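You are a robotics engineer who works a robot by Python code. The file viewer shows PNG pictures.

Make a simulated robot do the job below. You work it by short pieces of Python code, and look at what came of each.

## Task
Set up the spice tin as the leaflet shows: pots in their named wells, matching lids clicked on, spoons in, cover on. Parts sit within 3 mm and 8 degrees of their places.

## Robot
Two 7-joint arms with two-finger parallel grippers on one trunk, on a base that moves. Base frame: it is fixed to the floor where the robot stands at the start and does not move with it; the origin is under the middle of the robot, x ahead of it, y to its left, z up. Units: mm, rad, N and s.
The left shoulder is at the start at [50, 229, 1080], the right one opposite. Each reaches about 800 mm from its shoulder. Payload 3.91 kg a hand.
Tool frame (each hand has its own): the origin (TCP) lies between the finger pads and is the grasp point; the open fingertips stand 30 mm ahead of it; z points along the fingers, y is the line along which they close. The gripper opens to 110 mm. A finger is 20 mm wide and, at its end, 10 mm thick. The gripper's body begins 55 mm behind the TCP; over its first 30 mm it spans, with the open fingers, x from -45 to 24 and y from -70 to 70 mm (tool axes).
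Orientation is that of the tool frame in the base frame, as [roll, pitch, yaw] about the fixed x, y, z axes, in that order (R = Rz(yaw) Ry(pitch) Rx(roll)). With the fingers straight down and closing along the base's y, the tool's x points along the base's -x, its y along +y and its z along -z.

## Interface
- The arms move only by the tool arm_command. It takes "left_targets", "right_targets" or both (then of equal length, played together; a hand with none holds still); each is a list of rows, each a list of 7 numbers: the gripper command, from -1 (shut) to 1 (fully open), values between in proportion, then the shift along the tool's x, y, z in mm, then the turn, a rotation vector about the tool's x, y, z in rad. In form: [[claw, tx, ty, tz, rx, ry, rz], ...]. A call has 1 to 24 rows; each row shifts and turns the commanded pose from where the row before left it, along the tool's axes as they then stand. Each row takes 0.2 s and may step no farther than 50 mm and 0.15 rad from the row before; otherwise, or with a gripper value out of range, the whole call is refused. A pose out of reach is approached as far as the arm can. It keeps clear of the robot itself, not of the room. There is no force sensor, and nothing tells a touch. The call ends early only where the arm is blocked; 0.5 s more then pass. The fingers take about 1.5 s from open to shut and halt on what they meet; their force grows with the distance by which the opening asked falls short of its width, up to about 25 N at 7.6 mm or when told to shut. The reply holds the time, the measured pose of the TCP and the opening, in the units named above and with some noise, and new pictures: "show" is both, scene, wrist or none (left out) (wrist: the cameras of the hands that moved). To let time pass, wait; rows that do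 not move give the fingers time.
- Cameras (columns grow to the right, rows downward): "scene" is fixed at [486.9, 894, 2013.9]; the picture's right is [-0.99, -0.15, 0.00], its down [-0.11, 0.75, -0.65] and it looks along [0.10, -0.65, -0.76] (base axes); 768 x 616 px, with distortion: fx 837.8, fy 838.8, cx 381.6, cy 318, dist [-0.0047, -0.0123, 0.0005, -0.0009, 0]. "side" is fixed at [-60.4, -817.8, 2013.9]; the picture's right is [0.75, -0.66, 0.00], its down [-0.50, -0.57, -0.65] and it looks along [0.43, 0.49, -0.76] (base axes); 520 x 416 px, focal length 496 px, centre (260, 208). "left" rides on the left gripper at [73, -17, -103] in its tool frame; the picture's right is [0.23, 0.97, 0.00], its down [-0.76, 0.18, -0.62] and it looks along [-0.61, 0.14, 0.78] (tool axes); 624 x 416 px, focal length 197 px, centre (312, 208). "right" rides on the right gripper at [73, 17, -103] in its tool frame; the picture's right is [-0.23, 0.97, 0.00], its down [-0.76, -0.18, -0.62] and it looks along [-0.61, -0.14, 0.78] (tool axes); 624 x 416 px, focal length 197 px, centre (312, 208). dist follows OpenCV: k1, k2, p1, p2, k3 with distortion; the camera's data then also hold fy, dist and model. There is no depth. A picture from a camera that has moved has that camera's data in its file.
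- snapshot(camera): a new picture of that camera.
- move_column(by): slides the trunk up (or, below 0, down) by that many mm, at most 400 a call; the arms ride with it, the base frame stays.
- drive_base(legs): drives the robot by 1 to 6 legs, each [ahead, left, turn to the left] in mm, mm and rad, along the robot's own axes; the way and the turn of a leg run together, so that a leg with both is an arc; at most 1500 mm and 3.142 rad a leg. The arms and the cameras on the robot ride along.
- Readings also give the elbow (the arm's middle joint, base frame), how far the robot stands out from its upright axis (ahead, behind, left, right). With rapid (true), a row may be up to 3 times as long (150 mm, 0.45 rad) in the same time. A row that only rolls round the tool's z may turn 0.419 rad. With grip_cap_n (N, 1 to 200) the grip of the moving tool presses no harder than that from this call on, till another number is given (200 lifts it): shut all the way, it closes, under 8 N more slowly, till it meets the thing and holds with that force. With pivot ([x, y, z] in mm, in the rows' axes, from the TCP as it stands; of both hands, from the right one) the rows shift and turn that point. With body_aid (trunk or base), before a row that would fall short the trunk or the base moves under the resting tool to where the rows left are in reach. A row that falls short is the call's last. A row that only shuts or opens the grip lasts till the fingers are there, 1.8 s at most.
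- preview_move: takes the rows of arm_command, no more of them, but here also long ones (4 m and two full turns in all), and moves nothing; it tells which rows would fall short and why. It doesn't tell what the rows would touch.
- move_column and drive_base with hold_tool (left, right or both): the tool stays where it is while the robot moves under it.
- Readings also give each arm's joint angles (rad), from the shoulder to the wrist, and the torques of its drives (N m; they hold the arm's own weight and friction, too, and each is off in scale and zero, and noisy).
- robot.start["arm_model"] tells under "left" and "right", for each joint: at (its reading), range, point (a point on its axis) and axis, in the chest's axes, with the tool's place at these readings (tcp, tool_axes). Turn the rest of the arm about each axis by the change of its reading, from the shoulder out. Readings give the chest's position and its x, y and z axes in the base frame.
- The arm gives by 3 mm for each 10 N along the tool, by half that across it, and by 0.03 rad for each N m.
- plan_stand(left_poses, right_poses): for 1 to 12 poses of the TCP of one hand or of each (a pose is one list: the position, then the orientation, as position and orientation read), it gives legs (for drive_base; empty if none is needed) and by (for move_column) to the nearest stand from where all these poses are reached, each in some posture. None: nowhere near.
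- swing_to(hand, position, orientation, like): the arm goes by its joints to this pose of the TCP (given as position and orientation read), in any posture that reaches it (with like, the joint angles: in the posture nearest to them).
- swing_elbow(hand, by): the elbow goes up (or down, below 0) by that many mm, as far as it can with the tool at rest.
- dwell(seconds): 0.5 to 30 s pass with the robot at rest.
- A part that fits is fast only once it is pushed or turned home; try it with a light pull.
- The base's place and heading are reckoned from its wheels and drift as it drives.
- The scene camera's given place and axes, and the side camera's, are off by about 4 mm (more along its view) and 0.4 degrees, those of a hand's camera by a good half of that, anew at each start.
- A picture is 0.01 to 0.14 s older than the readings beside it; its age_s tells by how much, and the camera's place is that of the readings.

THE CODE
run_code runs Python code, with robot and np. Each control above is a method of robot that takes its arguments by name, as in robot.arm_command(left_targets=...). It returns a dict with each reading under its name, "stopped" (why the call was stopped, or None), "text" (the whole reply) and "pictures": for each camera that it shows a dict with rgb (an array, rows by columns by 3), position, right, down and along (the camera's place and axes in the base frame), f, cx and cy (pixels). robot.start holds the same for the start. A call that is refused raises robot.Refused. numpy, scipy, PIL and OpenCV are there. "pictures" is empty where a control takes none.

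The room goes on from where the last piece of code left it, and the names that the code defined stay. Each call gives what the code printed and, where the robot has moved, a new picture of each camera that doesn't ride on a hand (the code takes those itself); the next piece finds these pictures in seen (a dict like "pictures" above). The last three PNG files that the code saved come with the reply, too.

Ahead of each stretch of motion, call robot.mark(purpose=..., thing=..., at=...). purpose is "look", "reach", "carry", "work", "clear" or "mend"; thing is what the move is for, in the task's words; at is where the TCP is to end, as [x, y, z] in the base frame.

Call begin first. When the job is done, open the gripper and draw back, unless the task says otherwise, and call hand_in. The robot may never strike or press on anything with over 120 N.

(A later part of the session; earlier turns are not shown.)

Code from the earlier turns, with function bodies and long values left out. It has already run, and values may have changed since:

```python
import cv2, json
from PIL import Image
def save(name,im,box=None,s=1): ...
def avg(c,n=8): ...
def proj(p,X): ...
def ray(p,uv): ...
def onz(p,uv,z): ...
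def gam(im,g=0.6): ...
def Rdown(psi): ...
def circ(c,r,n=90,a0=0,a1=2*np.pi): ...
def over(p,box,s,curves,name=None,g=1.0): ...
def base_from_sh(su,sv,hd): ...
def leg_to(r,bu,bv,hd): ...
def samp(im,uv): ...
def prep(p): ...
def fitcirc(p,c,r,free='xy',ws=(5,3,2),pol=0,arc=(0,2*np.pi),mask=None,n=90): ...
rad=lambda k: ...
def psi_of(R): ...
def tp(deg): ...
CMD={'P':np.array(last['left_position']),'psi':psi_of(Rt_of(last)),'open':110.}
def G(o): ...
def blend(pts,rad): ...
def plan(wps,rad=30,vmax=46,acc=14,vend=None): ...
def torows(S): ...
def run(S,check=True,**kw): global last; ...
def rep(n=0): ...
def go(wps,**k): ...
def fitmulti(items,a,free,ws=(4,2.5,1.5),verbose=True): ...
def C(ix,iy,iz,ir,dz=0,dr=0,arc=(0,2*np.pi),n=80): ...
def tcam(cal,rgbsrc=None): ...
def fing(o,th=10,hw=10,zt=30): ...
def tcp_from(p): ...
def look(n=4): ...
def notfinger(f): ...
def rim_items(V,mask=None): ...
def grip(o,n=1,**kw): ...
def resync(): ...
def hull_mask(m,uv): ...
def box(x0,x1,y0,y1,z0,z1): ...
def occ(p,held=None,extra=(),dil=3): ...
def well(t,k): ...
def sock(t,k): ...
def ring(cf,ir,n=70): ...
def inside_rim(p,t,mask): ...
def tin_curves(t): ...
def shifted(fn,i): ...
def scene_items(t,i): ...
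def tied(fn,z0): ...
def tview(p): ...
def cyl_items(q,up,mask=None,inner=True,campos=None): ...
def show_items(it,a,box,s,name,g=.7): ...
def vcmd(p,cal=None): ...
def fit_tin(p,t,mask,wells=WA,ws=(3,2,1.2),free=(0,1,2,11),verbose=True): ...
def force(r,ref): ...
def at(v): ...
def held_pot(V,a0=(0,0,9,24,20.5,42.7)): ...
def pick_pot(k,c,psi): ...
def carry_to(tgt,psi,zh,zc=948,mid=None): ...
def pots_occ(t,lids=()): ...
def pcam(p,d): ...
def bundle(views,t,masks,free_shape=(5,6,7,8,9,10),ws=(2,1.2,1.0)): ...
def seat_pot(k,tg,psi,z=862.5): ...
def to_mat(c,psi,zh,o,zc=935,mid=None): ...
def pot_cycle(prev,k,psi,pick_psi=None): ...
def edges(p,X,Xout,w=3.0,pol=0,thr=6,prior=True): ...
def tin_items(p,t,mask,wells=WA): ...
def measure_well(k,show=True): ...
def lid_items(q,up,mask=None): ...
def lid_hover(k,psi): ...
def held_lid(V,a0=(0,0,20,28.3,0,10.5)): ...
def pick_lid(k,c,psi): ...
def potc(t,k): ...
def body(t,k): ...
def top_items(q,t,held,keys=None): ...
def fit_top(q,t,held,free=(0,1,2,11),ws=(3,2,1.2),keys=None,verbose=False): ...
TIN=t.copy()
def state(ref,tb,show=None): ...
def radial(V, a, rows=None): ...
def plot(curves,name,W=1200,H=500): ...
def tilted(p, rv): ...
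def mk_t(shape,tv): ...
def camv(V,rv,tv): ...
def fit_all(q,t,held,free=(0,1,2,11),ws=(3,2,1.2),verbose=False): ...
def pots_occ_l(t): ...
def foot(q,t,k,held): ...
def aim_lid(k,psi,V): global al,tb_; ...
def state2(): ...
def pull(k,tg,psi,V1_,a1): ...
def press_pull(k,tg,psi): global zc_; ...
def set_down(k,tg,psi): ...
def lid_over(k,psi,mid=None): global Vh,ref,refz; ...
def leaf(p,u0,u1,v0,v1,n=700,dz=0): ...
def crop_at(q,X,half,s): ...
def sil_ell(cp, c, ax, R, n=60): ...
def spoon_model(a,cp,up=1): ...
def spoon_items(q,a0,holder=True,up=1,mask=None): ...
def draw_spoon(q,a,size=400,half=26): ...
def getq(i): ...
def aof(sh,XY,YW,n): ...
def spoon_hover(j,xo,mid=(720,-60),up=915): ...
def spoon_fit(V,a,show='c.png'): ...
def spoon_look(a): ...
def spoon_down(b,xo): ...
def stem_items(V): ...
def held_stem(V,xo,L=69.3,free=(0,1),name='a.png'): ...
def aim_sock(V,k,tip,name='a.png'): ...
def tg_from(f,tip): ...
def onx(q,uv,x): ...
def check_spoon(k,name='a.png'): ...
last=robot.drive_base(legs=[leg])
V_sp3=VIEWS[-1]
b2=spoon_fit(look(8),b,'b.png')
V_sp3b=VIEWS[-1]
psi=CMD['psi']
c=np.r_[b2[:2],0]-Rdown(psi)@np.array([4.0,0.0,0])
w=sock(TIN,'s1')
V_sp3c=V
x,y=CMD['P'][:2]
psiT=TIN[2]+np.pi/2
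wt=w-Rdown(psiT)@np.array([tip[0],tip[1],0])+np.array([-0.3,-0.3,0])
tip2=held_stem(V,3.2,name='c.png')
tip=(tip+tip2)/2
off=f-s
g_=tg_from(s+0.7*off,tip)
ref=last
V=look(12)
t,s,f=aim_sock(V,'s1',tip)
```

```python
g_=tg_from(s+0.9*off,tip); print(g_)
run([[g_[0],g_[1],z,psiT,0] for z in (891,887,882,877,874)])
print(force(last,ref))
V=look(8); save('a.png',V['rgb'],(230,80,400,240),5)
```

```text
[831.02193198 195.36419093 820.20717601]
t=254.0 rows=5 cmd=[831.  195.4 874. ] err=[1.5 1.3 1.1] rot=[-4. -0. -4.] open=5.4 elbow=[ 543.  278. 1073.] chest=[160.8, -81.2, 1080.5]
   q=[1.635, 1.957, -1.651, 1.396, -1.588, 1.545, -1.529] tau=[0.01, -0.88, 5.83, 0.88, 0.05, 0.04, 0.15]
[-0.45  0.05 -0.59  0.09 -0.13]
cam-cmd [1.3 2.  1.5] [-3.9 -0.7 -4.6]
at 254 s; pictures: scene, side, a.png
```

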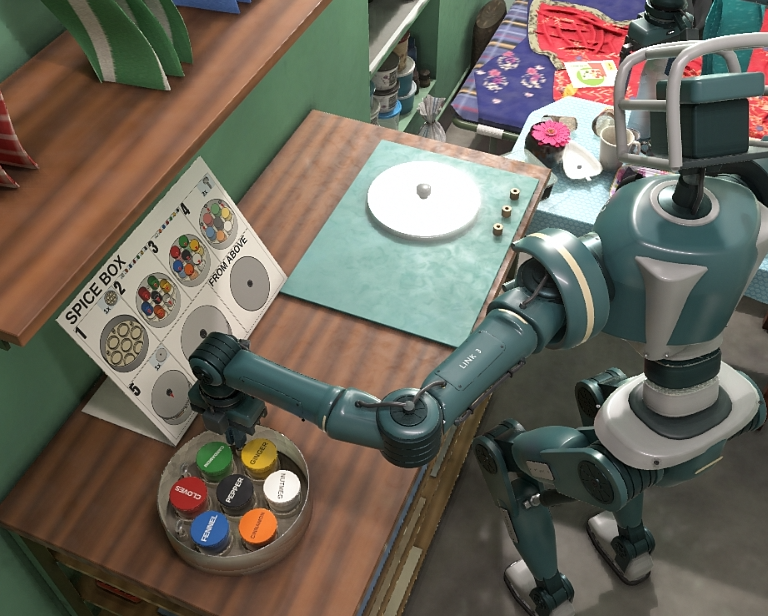

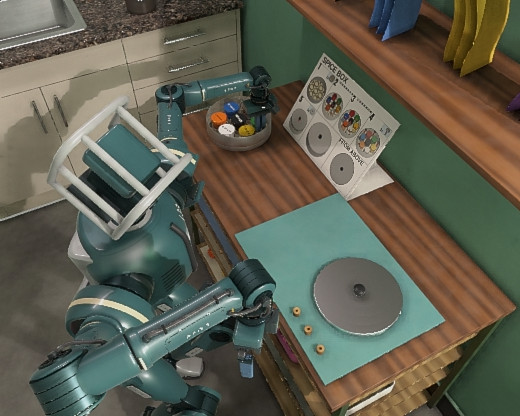

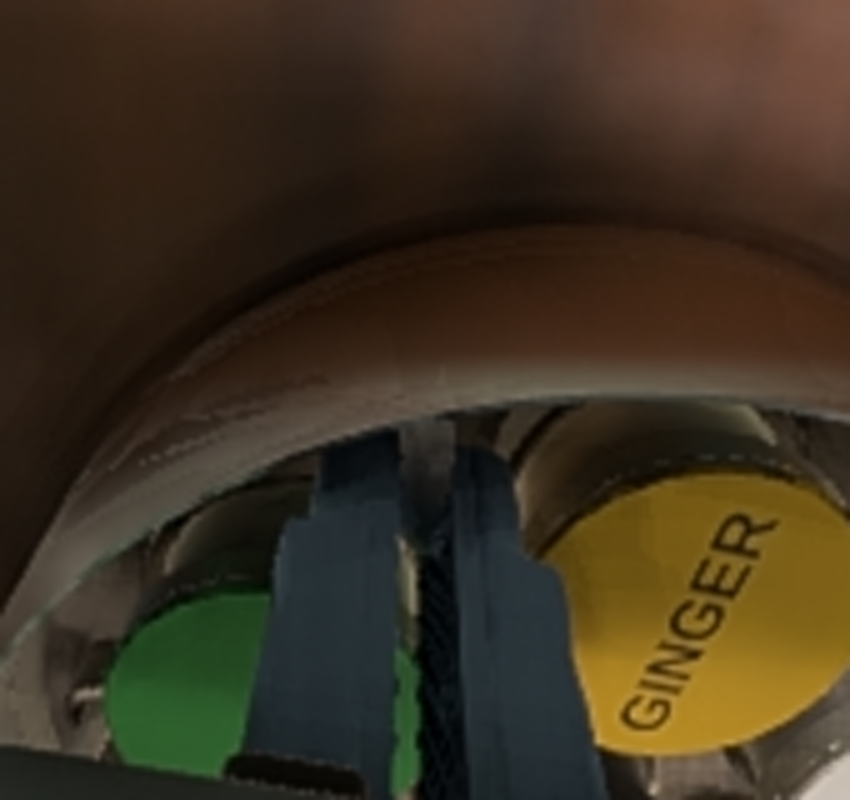

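```python
x,y=CMD['P'][:2]
run([[x,y,872.3,psiT,0]],check=False); print(force(last,ref))
robot.mark(purpose='clear',thing='spoon 3',at=at([x,y,915]))
run([[x,y,872.5,psiT,10],[x,y,872.5,psiT,10]],check=False)
print(force(last,ref))
go([[x,y,890,psiT,10],[x,y,915,psiT,10]],rad=3,acc=10)
V,t=check_spoon('s1'); save('b.png',V['rgb'],(190,40,470,260),4)
```

```text
t=254.5 rows=1 cmd=[831.  195.4 872.3] err=[ 0.4 -0.1  1.3] rot=[-5. -1. -4.] open=5.4 elbow=[ 543.  278. 1073.] chest=[160.7, -81.3, 1080.5]
   q=[1.635, 1.957, -1.655, 1.395, -1.588, 1.541, -1.529] tau=[-0.33, -1.21, 5.72, 0.7, 0.01, 0.03, 0.18]
[-0.96 -0.65 -0.12  0.18 -0.24]
t=255.2 rows=2 cmd=[831.  195.4 872.5] err=[ 0.4 -0.1  0.6] rot=[-5. -1. -4.] open=9.3 elbow=[ 543.  280. 1072.] chest=[160.8, -81.2, 1080.5]
   q=[1.634, 1.957, -1.655, 1.396, -1.587, 1.539, -1.529] tau=[-0.13, -0.92, 5.92, 0.71, -0.05, 0.01, 0.18]
[-0.56 -0.61 -0.78  0.11 -0.18]
t=256.5 rows=4 cmd=[831.  195.4 915. ] err=[1.3 1.5 0.4] rot=[-5. -1. -4.] open=9.3 elbow=[ 544.  280. 1077.] chest=[160.8, -81.2, 1080.5]
   q=[1.613, 1.951, -1.508, 1.389, -1.602, 1.663, -1.532] tau=[-0.18, -0.91, 5.94, 1.05, -0.06, 0.1, 0.21]
cam-cmd [ 4.6  3.7 -0.4] [-6.4 -2.2 -3.7]
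[807.67986969 287.41520082  -0.29638816] [829.57521069 192.71338435 819.82259326]
[830.04 192.47  -0.3  847.2   10.    11.25   7.    -3.5    3.   820.8    7.9 ] med 0.39 n 34
[ 0.46540817 -0.24104857  0.          0.        ]
at 256 s; pictures: scene, side, a.png, b.png
```

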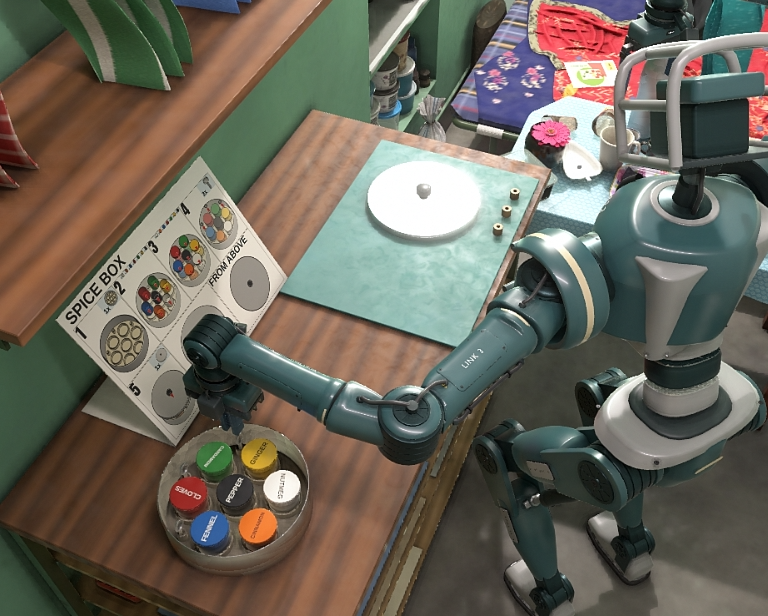

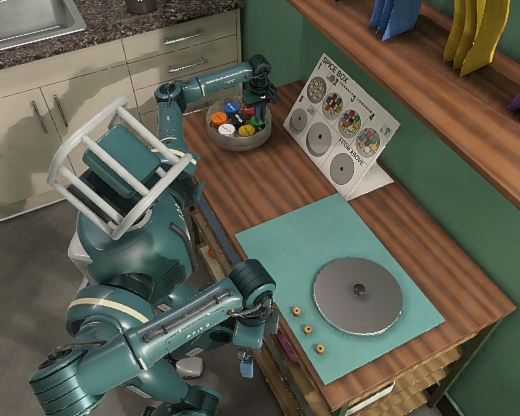

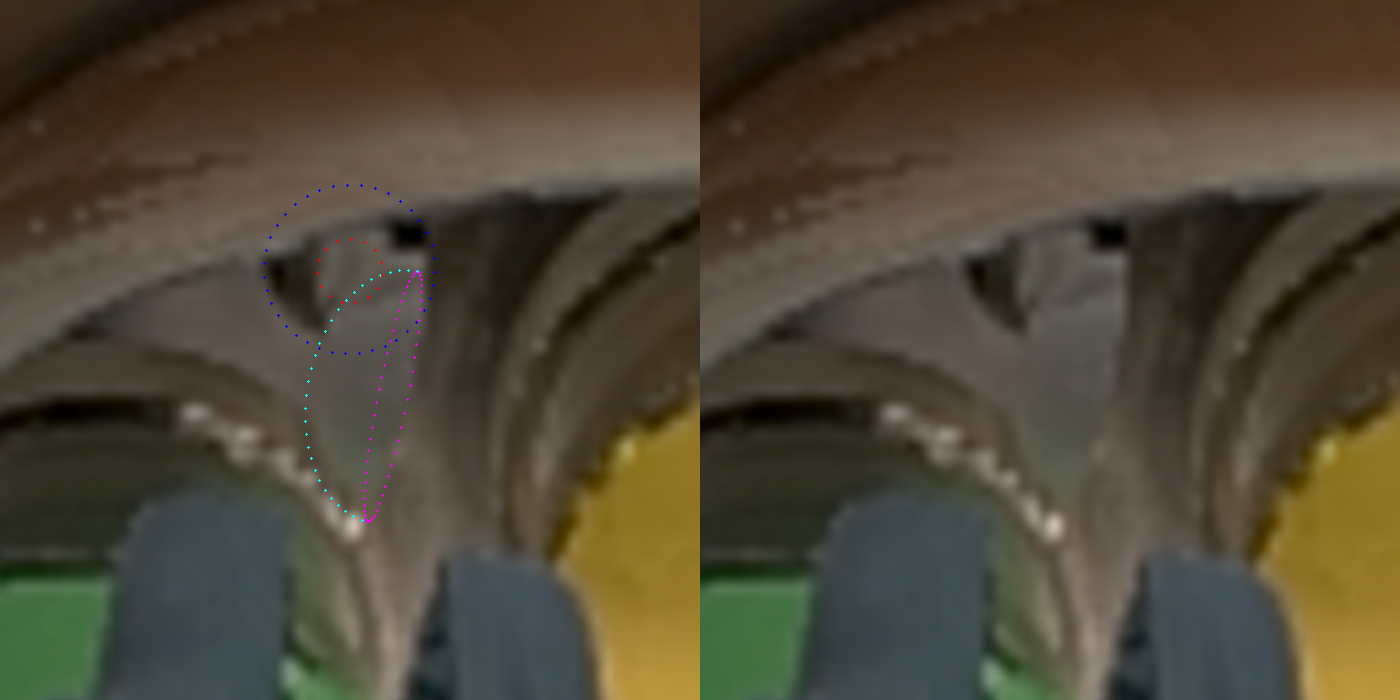

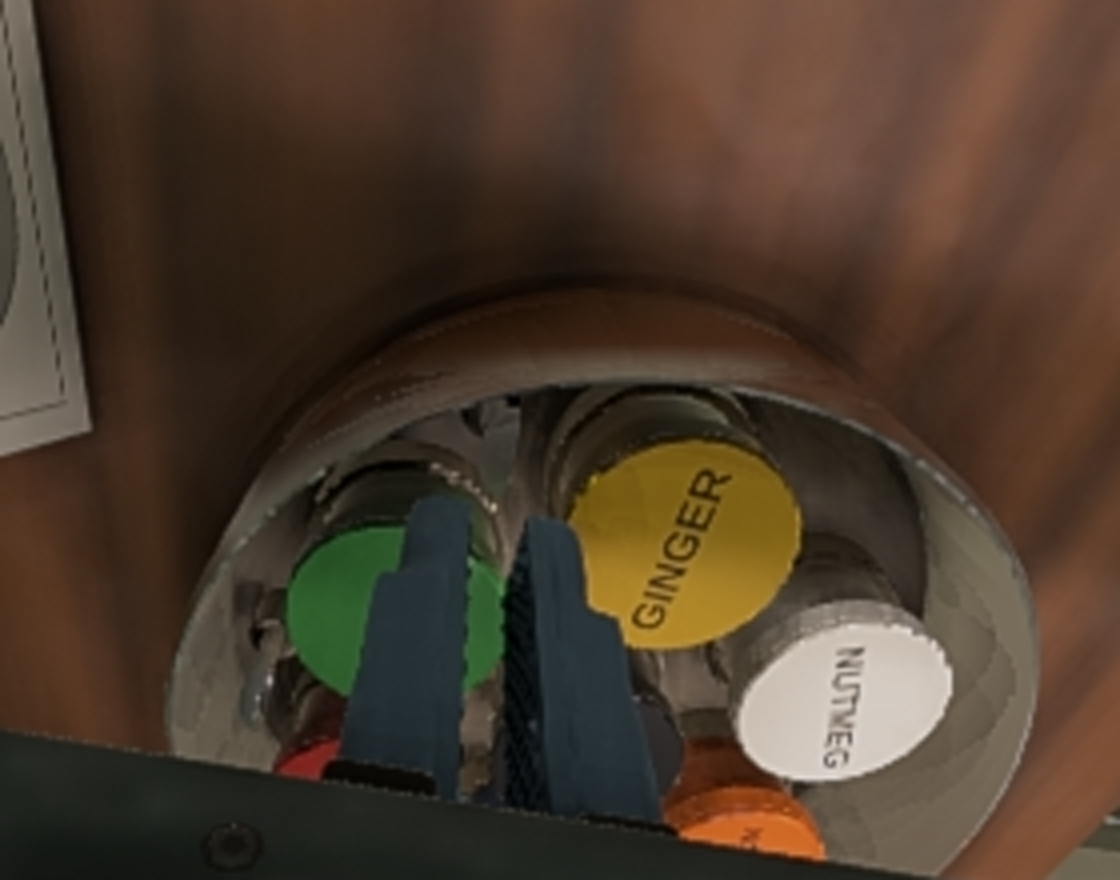

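```python
TIN[:3]=t[:3]; V_tin_last=V
S_pre=avg('scene',16); Sd_pre=avg('side',16)
ims=[cv2.resize(gam(v['rgb'],.8)[y0:y0+70,x0:x0+80],(560,490),interpolation=cv2.INTER_CUBIC) for v,(x0,y0) in [(V_sp3,(95,155)),(V_sp3b,(70,175)),(V_sp3c,(110,150))]]
Image.fromarray(np.hstack(ims)).save('a.png')
save('b.png',V_sp3b['rgb'],(0,30,300,260),5)
Image.fromarray(np.hstack([cv2.resize(S_pre['rgb'][145:255,355:495],(840,660),interpolation=cv2.INTER_CUBIC),cv2.resize(Sd_pre['rgb'][245:345,305:412],(706,660),interpolation=cv2.INTER_CUBIC)])).save('c.png')
```

```text
at 256 s; pictures: a.png, b.png, c.png
```

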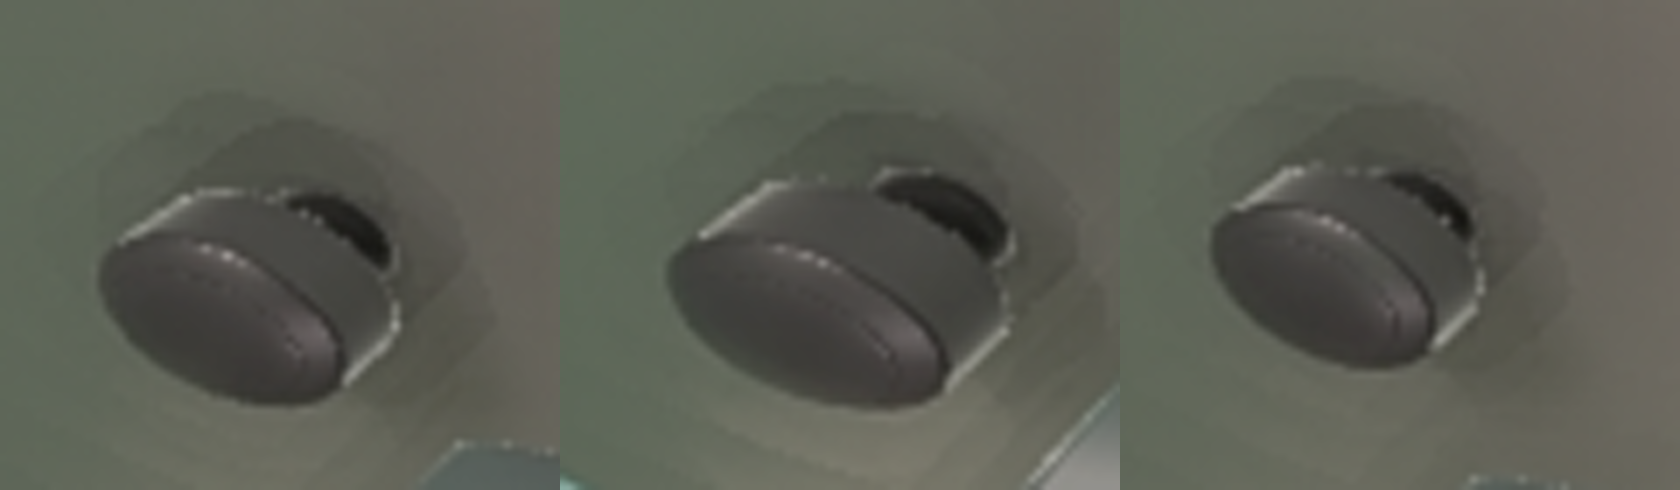

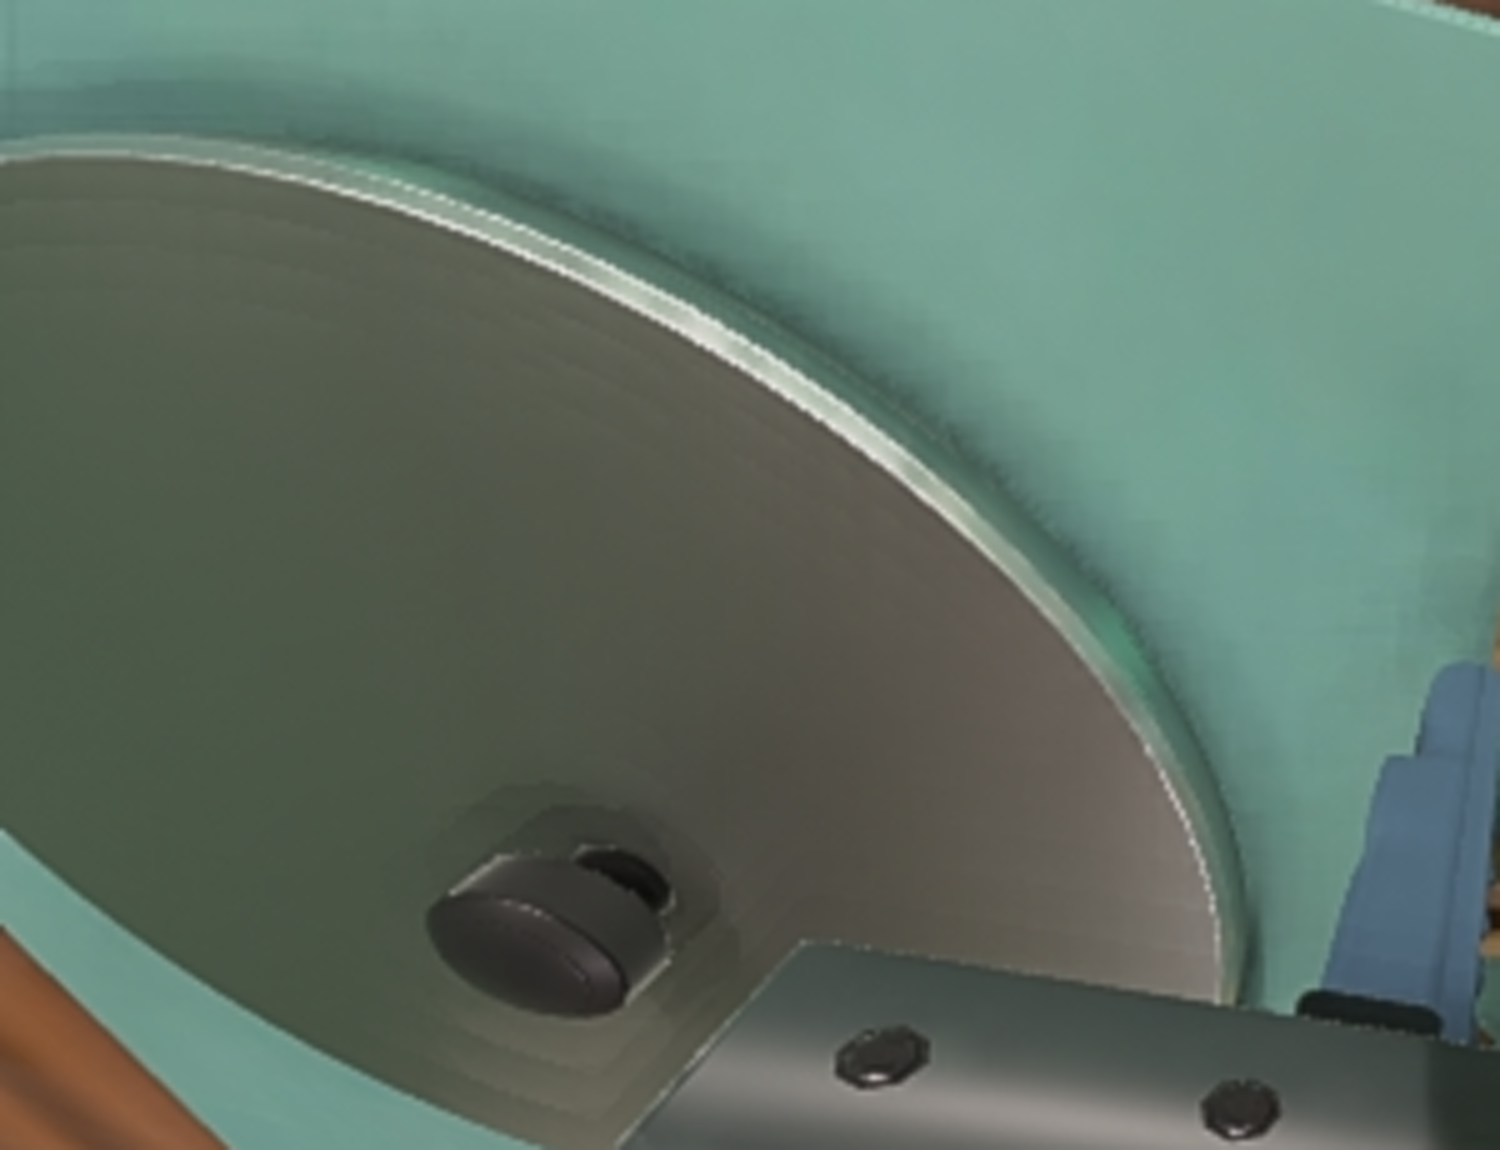

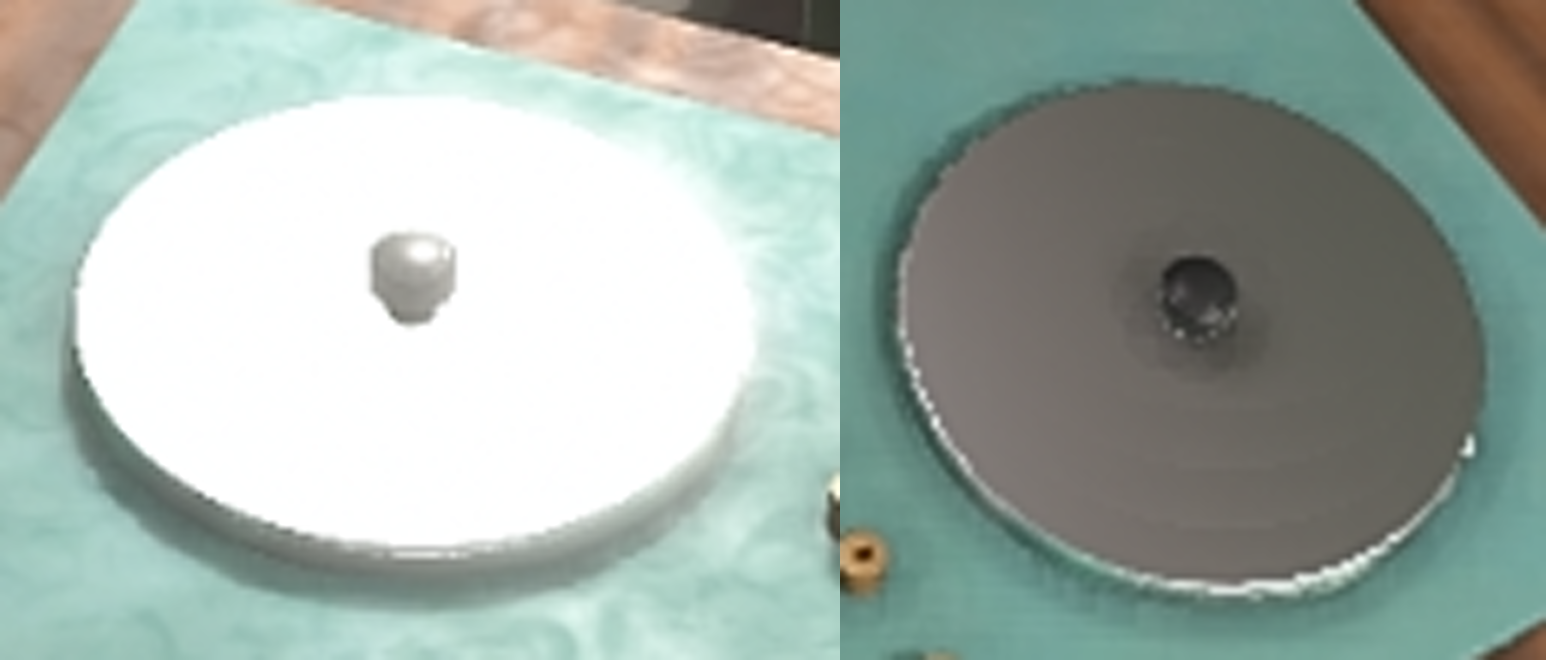

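```python
Q3=[vcmd(v) for v in (V_sp3,V_sp3b,V_sp3c)]
MS=[occ(v,dil=3) for v in (V_sp3,V_sp3b,V_sp3c)]
inimg=lambda f:(f[:,0]>4)&(f[:,0]<619)&(f[:,1]>4)&(f[:,1]<411)
# initial circle from hand-picked points in V_sp3 (2x picture)
pts=np.array([(20,132),(130,105),(300,160),(430,255),(500,380),(490,440),(250,484),(100,405),(10,290)])/2
for z in (818,822,826):
    P_=onz(Q3[0],pts,z)[:,:2]; A=np.c_[2*P_,np.ones(len(P_))]; c_=np.linalg.lstsq(A,(P_**2).sum(1),rcond=None)[0]; print(z,c_[:2].round(1),np.sqrt(c_[2]+c_[:2]@c_[:2]).round(1))
z=822; P_=onz(Q3[0],pts,z)[:,:2]; A=np.c_[2*P_,np.ones(len(P_))]; c_=np.linalg.lstsq(A,(P_**2).sum(1),rcond=None)[0]
a=np.array([c_[0],c_[1],z,np.sqrt(c_[2]+c_[:2]@c_[:2])])
its=[(q,C(0,1,2,3,n=200),1,(lambda f,m=m:m(f)&inimg(f))) for q,m in zip(Q3,MS)]
a=fitmulti(its,a,[0,1,3],ws=(5,3,2)); a1=fitmulti(its,a,[0,1,2,3],ws=(2,1.5))
over(Q3[0],(0,30,300,260),5,[circ(a1[:3],a1[3],200)],'a.png',.8)
```

```text
818 [ 600.8 -470.3] 120.0
822 [ 596.6 -472.7] 117.5
826 [ 592.5 -475.1] 115.0
[ 596.69 -472.94  822.    116.33] med 0.55 n 302
[ 605.72 -468.24  814.44  121.74] med 0.28 n 313
at 256 s; pictures: a.png
```

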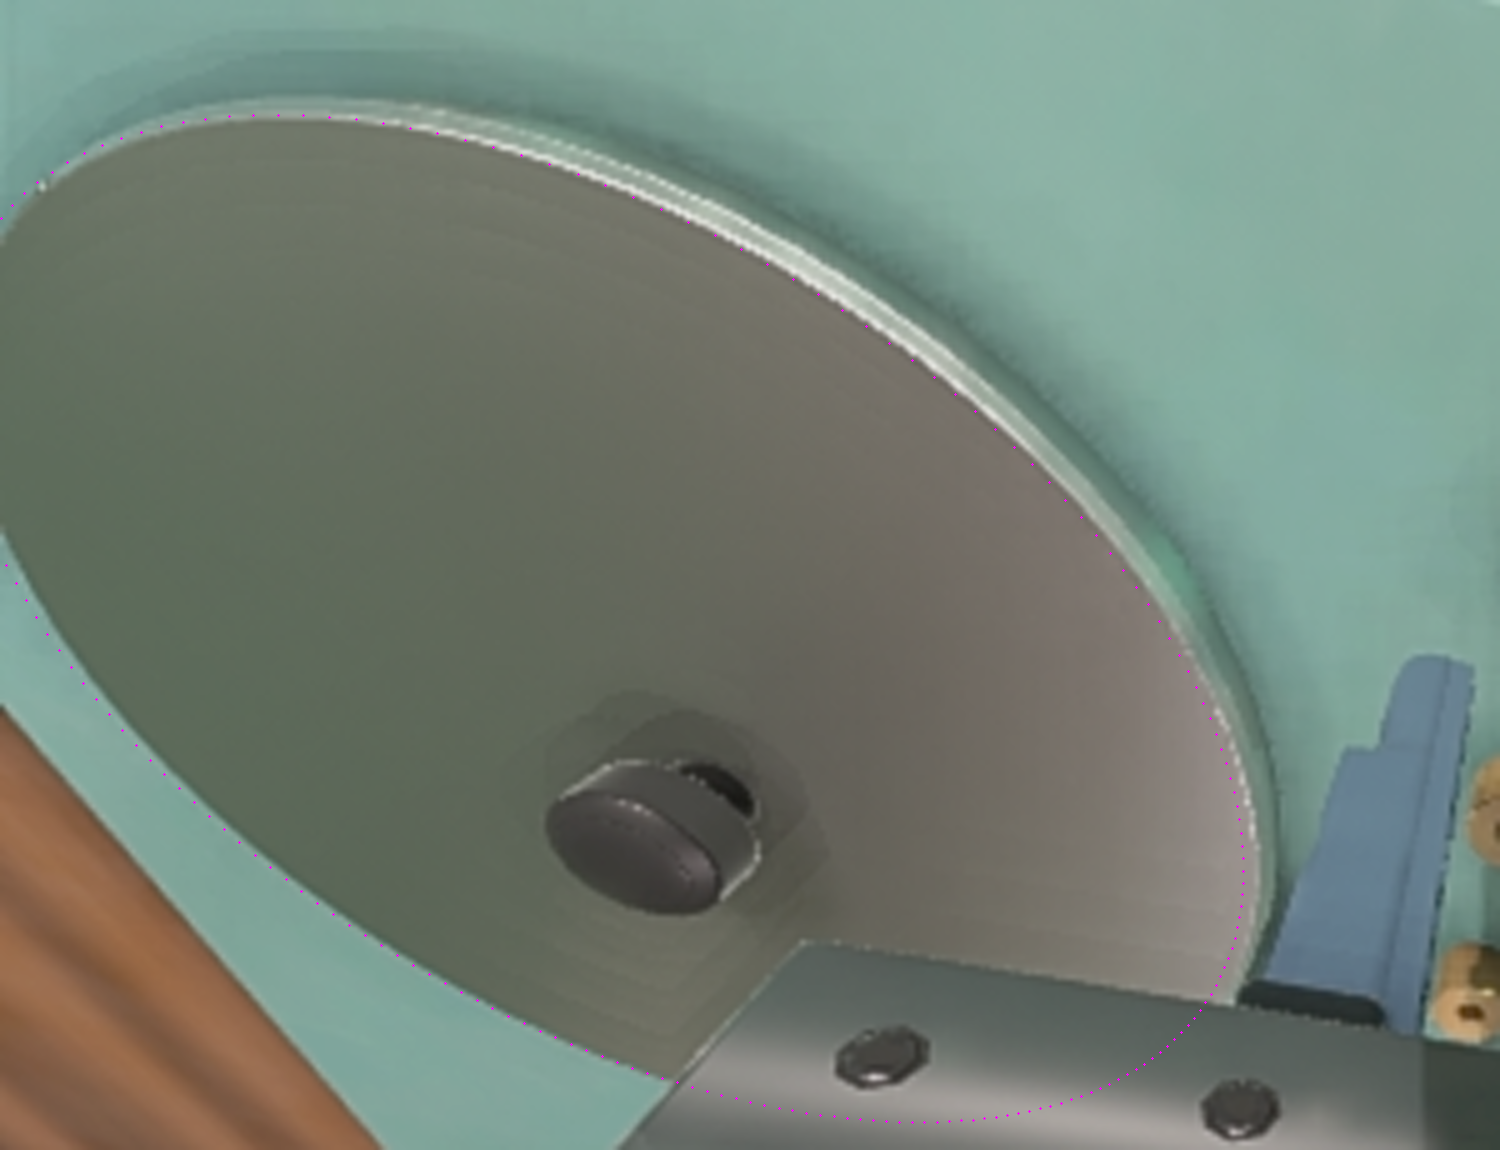

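```python
for nm,S_,pol in (('scene',S_pre,-1),('side',Sd_pre,0)):
    c0=np.ravel(onz(S_,np.array([423.8,198.5] if nm=='scene' else [358.3,295.5]),822))
    a=fitmulti([(S_,C(0,1,2,3,n=200),pol,None)],[c0[0],c0[1],822,116.5],[0,1,3],ws=(6,4,3))
    globals()['CV_'+nm]=a
im1=over(S_pre,(355,145,495,255),6,[circ(CV_scene[:3],CV_scene[3],100)]); im2=over(Sd_pre,(305,245,412,355),6,[circ(CV_side[:3],CV_side[3],100)])
Image.fromarray(np.hstack([im1,im2])).save('b.png')
AS=[]
for q,m in zip(Q3,MS):
    a=fitmulti([(q,C(0,1,2,3,n=200),1,(lambda f,m=m:m(f)&inimg(f)))],[596.7,-472.9,822,116.3],[0,1,3],ws=(5,3,2)); AS.append(a)
q=Q3[1]; a=AS[1]
over(q,(0,30,300,260),5,[circ(a[:3],a[3],200),(circ(a[:3]-[0,0,4],a[3],200),(255,255,0)),(circ([a[0],a[1],808],a[3]-3,200),(255,0,0))],'a.png',.8)
def axis_z(q,uv,c):
    d=np.ravel(ray(q,np.array(uv,float))); p=q['position']; s=(c[:2]-p[:2])@d[:2]/(d[:2]@d[:2]); X=p+s*d; return X[2].round(1),np.linalg.norm(X[:2]-c[:2]).round(1)
# knob: top face, bottom of head, neck foot
k=np.array([a[0],a[1],850,14.5,838,9,822])
kk=[]
for q,a in zip(Q3,AS):
    k=np.array([a[0],a[1],849,14.5]); cp=q['position']; d=np.arctan2(cp[1]-a[1],cp[0]-a[0])
    kk.append(over(q,tuple((np.r_[proj(q,np.array([[a[0],a[1],838]]))[0]]+[-35,-30]).astype(int))+tuple((np.r_[proj(q,np.array([[a[0],a[1],838]]))[0]]+[35,30]).astype(int)),7,[circ([a[0],a[1],849],14.5,40),(circ([a[0],a[1],836],14.5,40),(0,255,255)),(circ([a[0],a[1],822],9,30),(255,255,0))],g=.8)[:420,:490])
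Image.fromarray(np.hstack(kk)).save('c.png')
```

```text
[ 598.52 -478.11  822.    121.54] med 0.23 n 193
[ 607.76 -464.97  822.    120.54] med 0.24 n 200
[ 595.91 -472.33  822.    116.93] med 0.13 n 102
[ 596.26 -471.97  822.    116.26] med 0.11 n 87
[ 598.64 -472.4   822.    117.42] med 0.12 n 142
at 256 s; pictures: b.png, a.png, c.png
```

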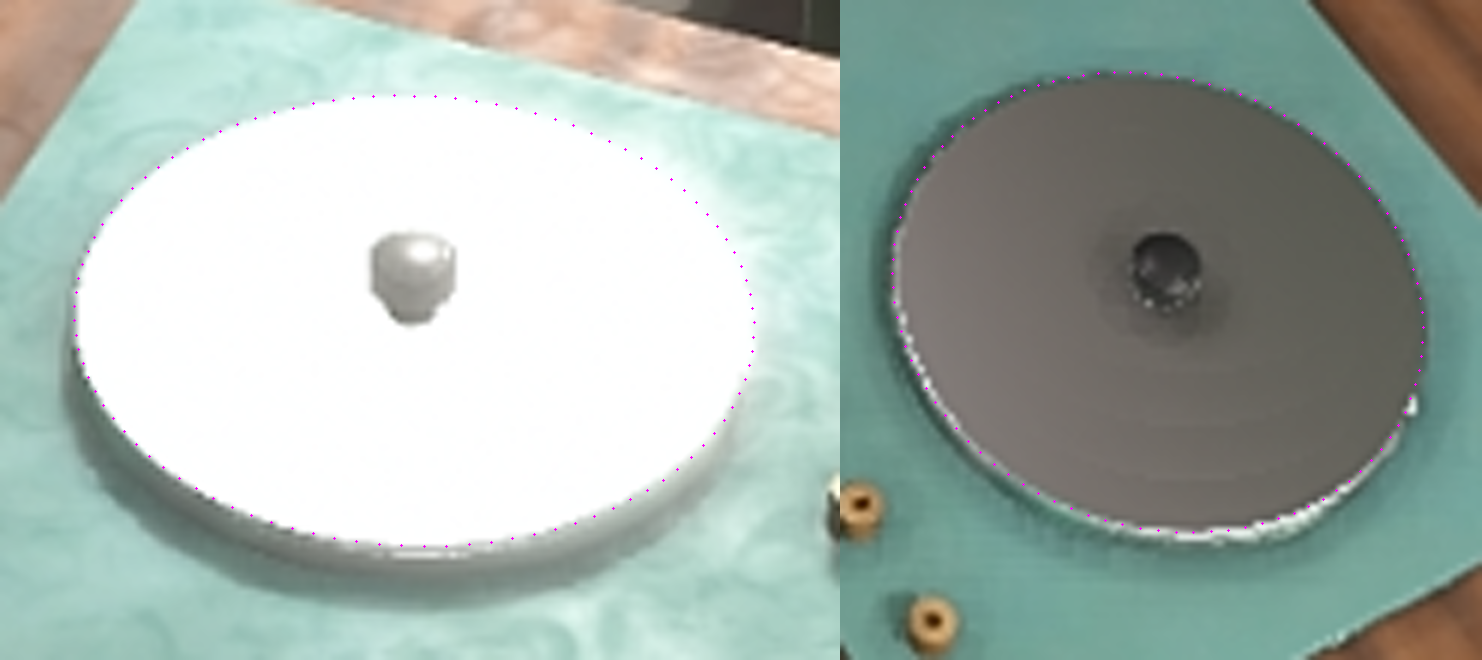

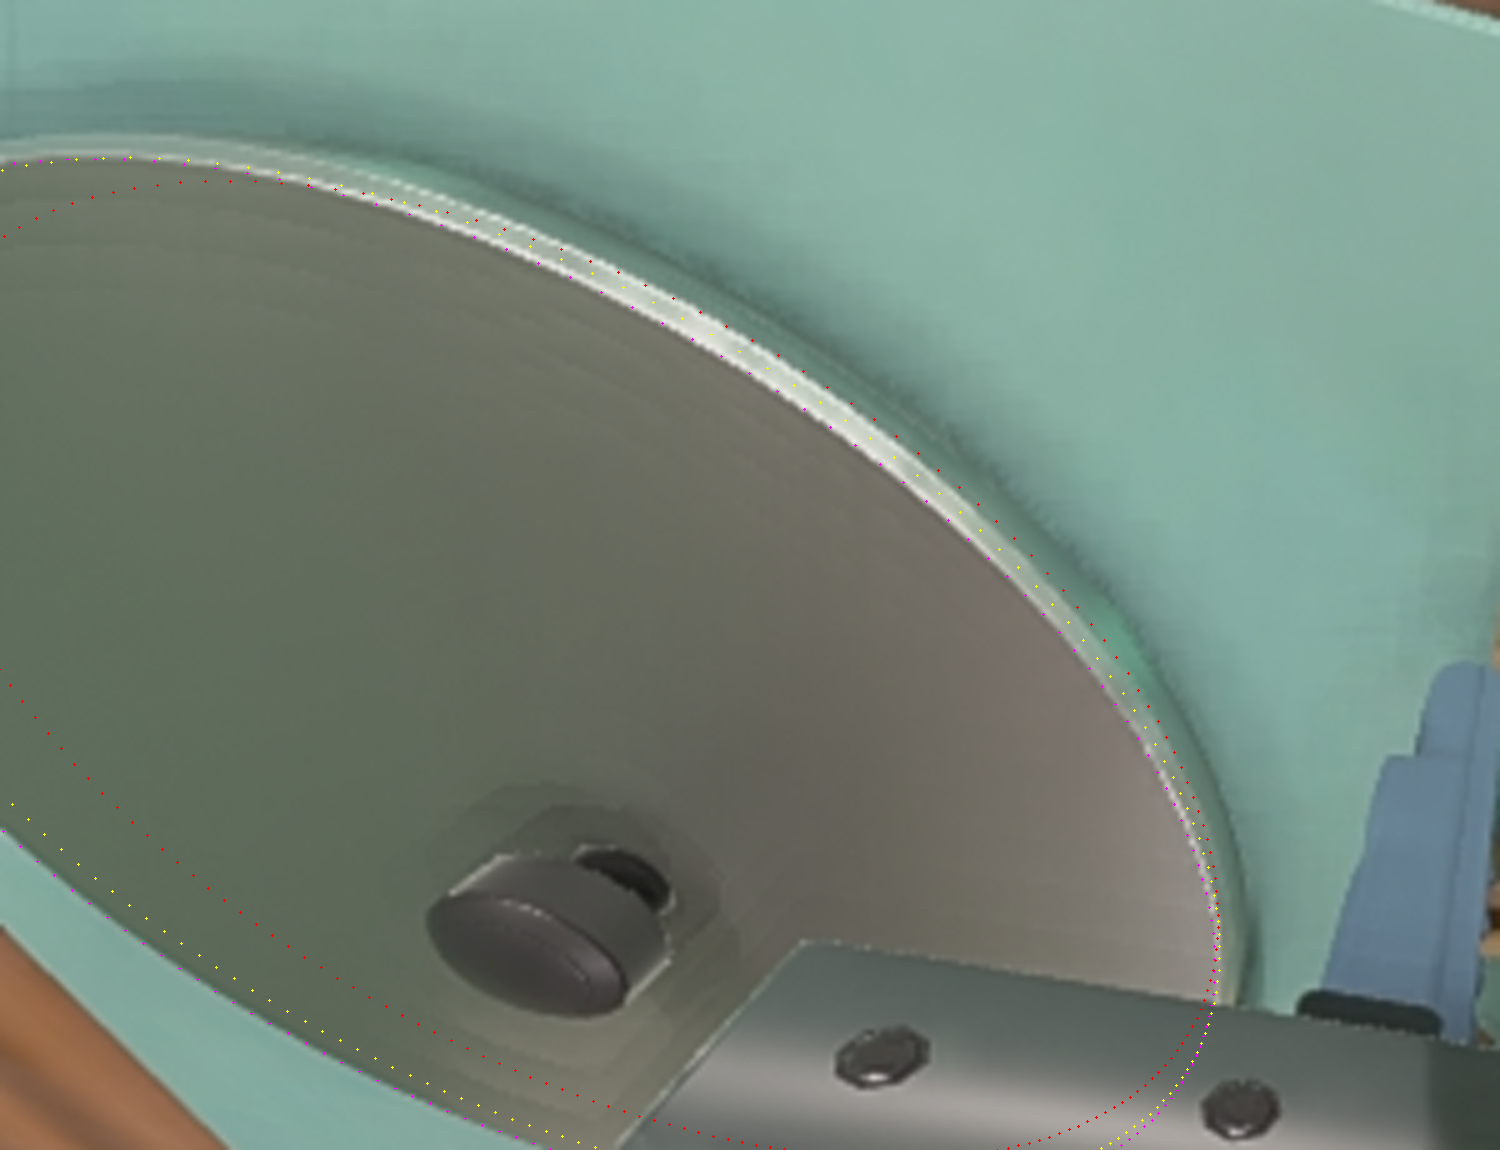

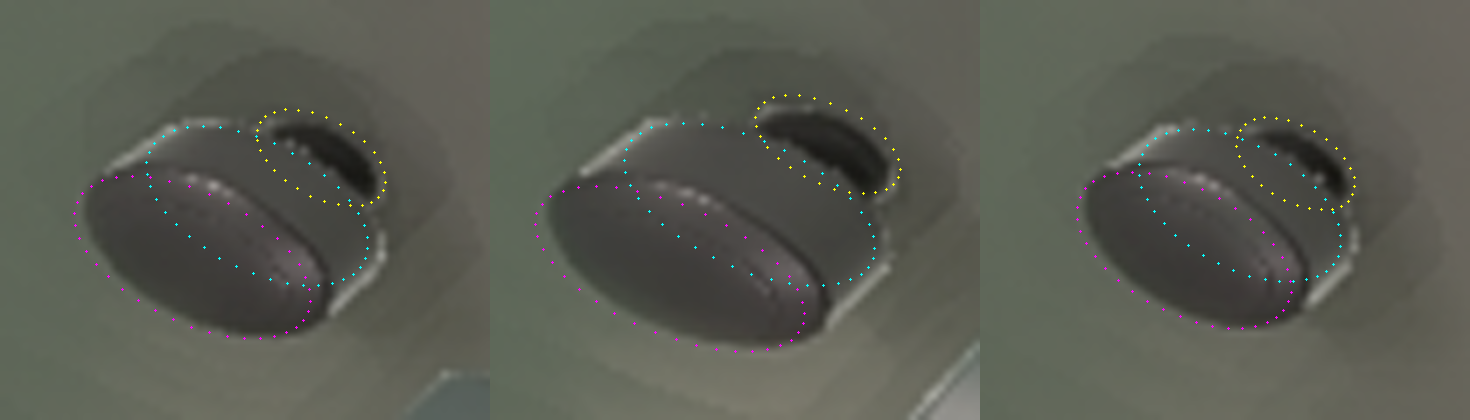

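```python
kx,ky=600.5,-470.0; psi=CMD['psi']; x,y=CMD['P'][:2]
robot.mark(purpose='reach',thing='cover',at=at([kx,ky,852]))
go([[x-15,y-45,925,psi,20],[kx,ky,918,psi,56],[kx,ky,895,psi,56]],rad=[20,14])
Vc1=look(10); save('a.png',Vc1['rgb'],None,2); save('b.png',gam(Vc1['rgb'],.7),(250,110,390,240),7)
```

```text
t=261.3 rows=19 cmd=[ 600.5 -470.   895. ] err=[0.6 1.5 0.3] rot=[-5. -3.  2.] open=55.4 elbow=[ 620. -167. 1079.] chest=[160.0, -80.6, 1078.8]
   q=[1.578, 0.316, -1.56, 1.107, -1.574, 1.581, -0.173] tau=[16.31, 0.25, 5.36, 1.0, -0.12, -0.04, 0.21]
cam-cmd [ 2.1  2.8 -0.6] [-6.1 -3.6  3.3]
at 261 s; pictures: scene, side, a.png, b.png
```

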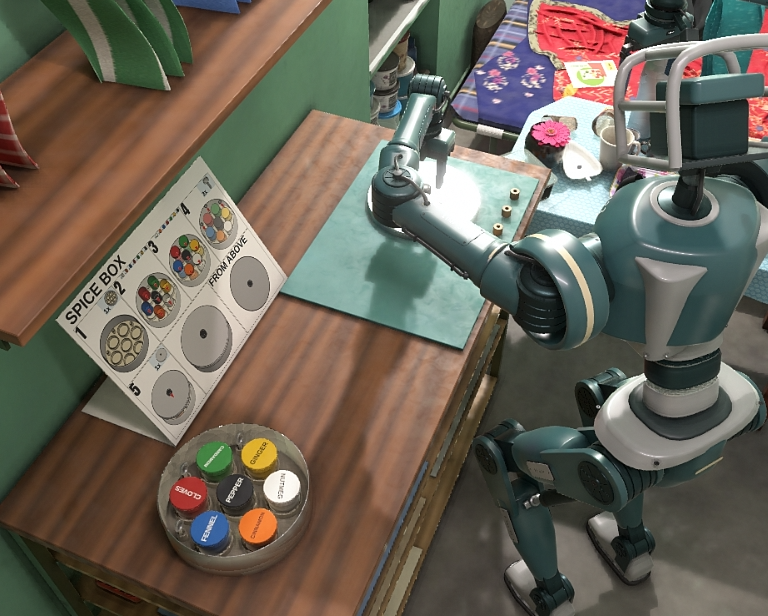

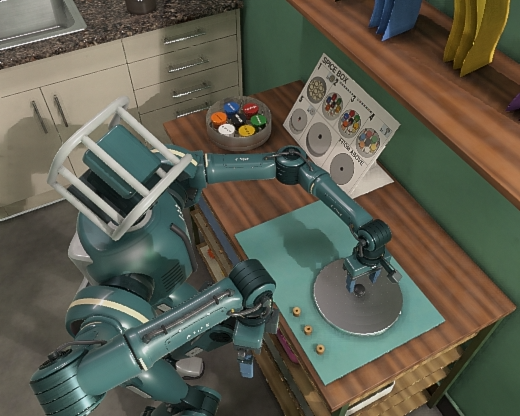

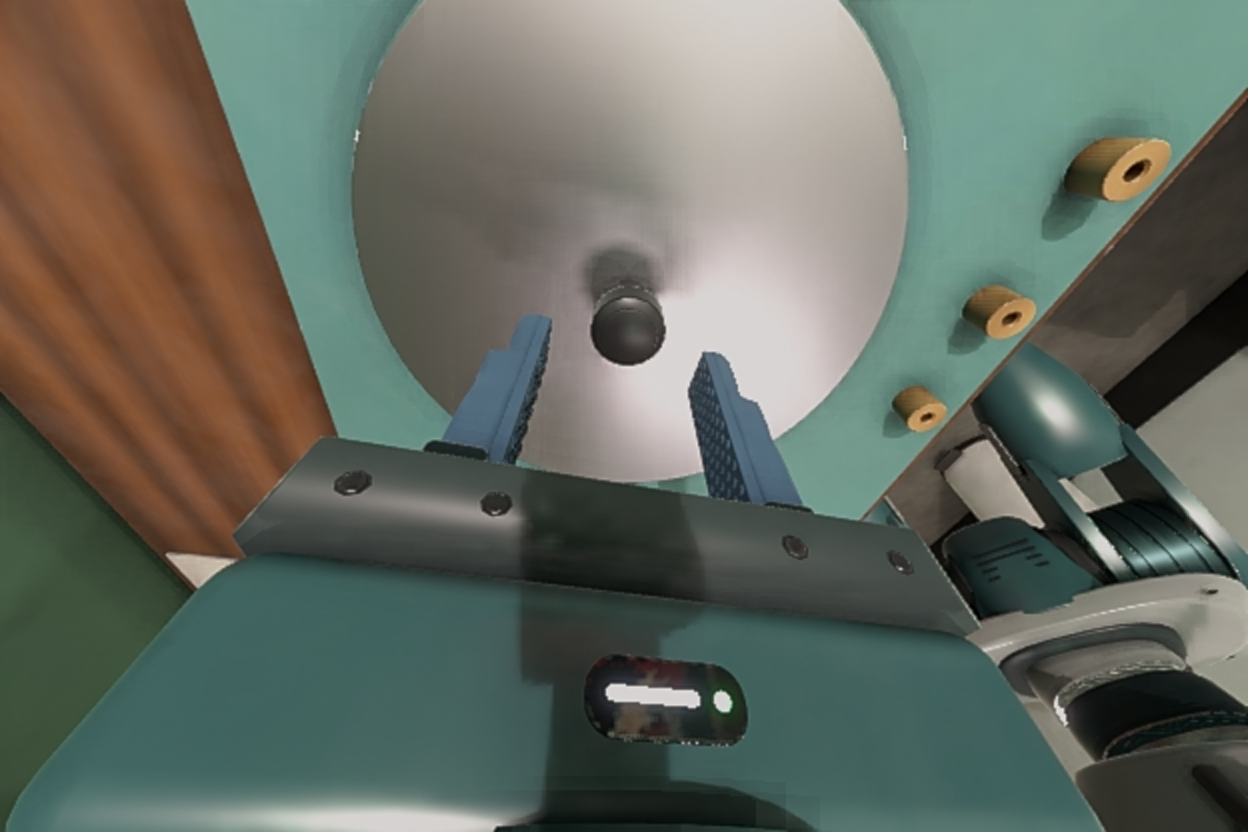

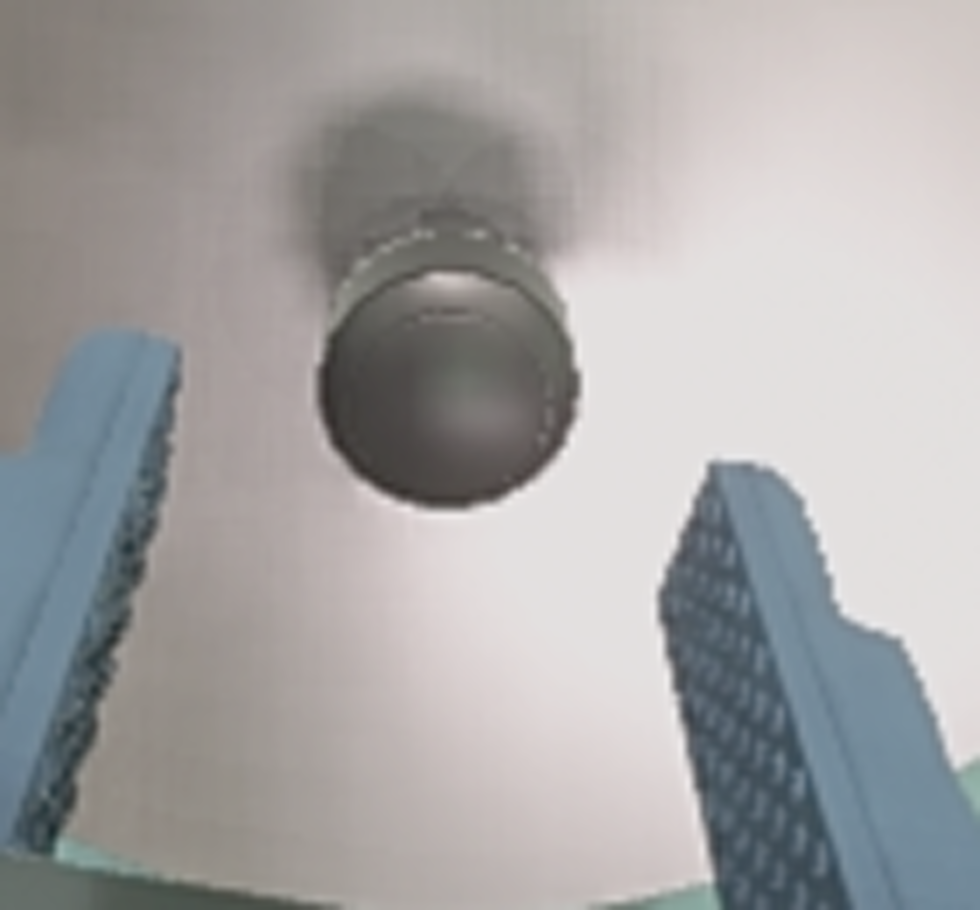

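```python
S_open=avg('scene',24); Sd_open=avg('side',24)
save('c.png',gam(S_open['rgb'],.75),(145,410,325,585),6)
qc=vcmd(Vc1); mc=occ(Vc1,dil=3)
its=[(qc,C(0,1,2,3,n=200),0,lambda f:mc(f)&inimg(f))]+[(q,C(0,1,2,3,n=200),1,(lambda f,m=m:m(f)&inimg(f))) for q,m in zip(Q3[:2],MS[:2])]
a=fitmulti(its,[600.5,-470,818,120],[0,1,2,3],ws=(6,4,2.5))
a1=fitmulti(its[:1],a,[0,1,3],ws=(3,2))
# knob: [x,y,z_top_edge,r,z_bot,]
def knob_items(q,mask=None):
    cp=q['position']
    def bot(a):
        d=np.arctan2(cp[1]-a[1],cp[0]-a[0]); c=[a[0],a[1],a[4]]; return circ(c,a[3],30,d-1.2,d+1.2),circ(c,a[3]+1,30,d-1.2,d+1.2)
    def top(a):
        d=np.arctan2(cp[1]-a[1],cp[0]-a[0]); c=[a[0],a[1],a[2]]; return circ(c,a[3],40,d-1.7,d+1.7),circ(c,a[3]+1,40,d-1.7,d+1.7)
    return [(q,top,0,mask),(q,bot,0,mask)]
k=np.array([a[0],a[1],843.5,15.3,831])
k=fitmulti(knob_items(qc)+knob_items(Q3[0])+knob_items(Q3[1]),k,[0,1,2,3,4],ws=(3,2,1.5))
kk=[]
for q in (qc,Q3[0],Q3[1]):
    c_=proj(q,np.array([[k[0],k[1],836]]))[0].astype(int)
    kk.append(over(q,tuple(c_+[-35,-30])+tuple(c_+[35,30]),7,[circ(k[:3],k[3],40),(circ([k[0],k[1],k[4]],k[3],40),(0,255,255)),(circ([k[0],k[1],a[2]],8,30),(255,255,0))],g=.8)[:420,:490])
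Image.fromarray(np.hstack(kk)).save('b.png')
over(qc,(160,0,470,260),4,[circ(a1[:3],a1[3],200)],'a.png')
CV=a1; KN=k
```

```text
[ 599.46 -470.21  818.84  119.16] med 0.38 n 260
[ 597.98 -468.57  818.84  121.09] med 0.12 n 92
[ 598.51 -470.09  845.58   15.67  833.56] med 0.27 n 208
at 261 s; pictures: c.png, b.png, a.png
```

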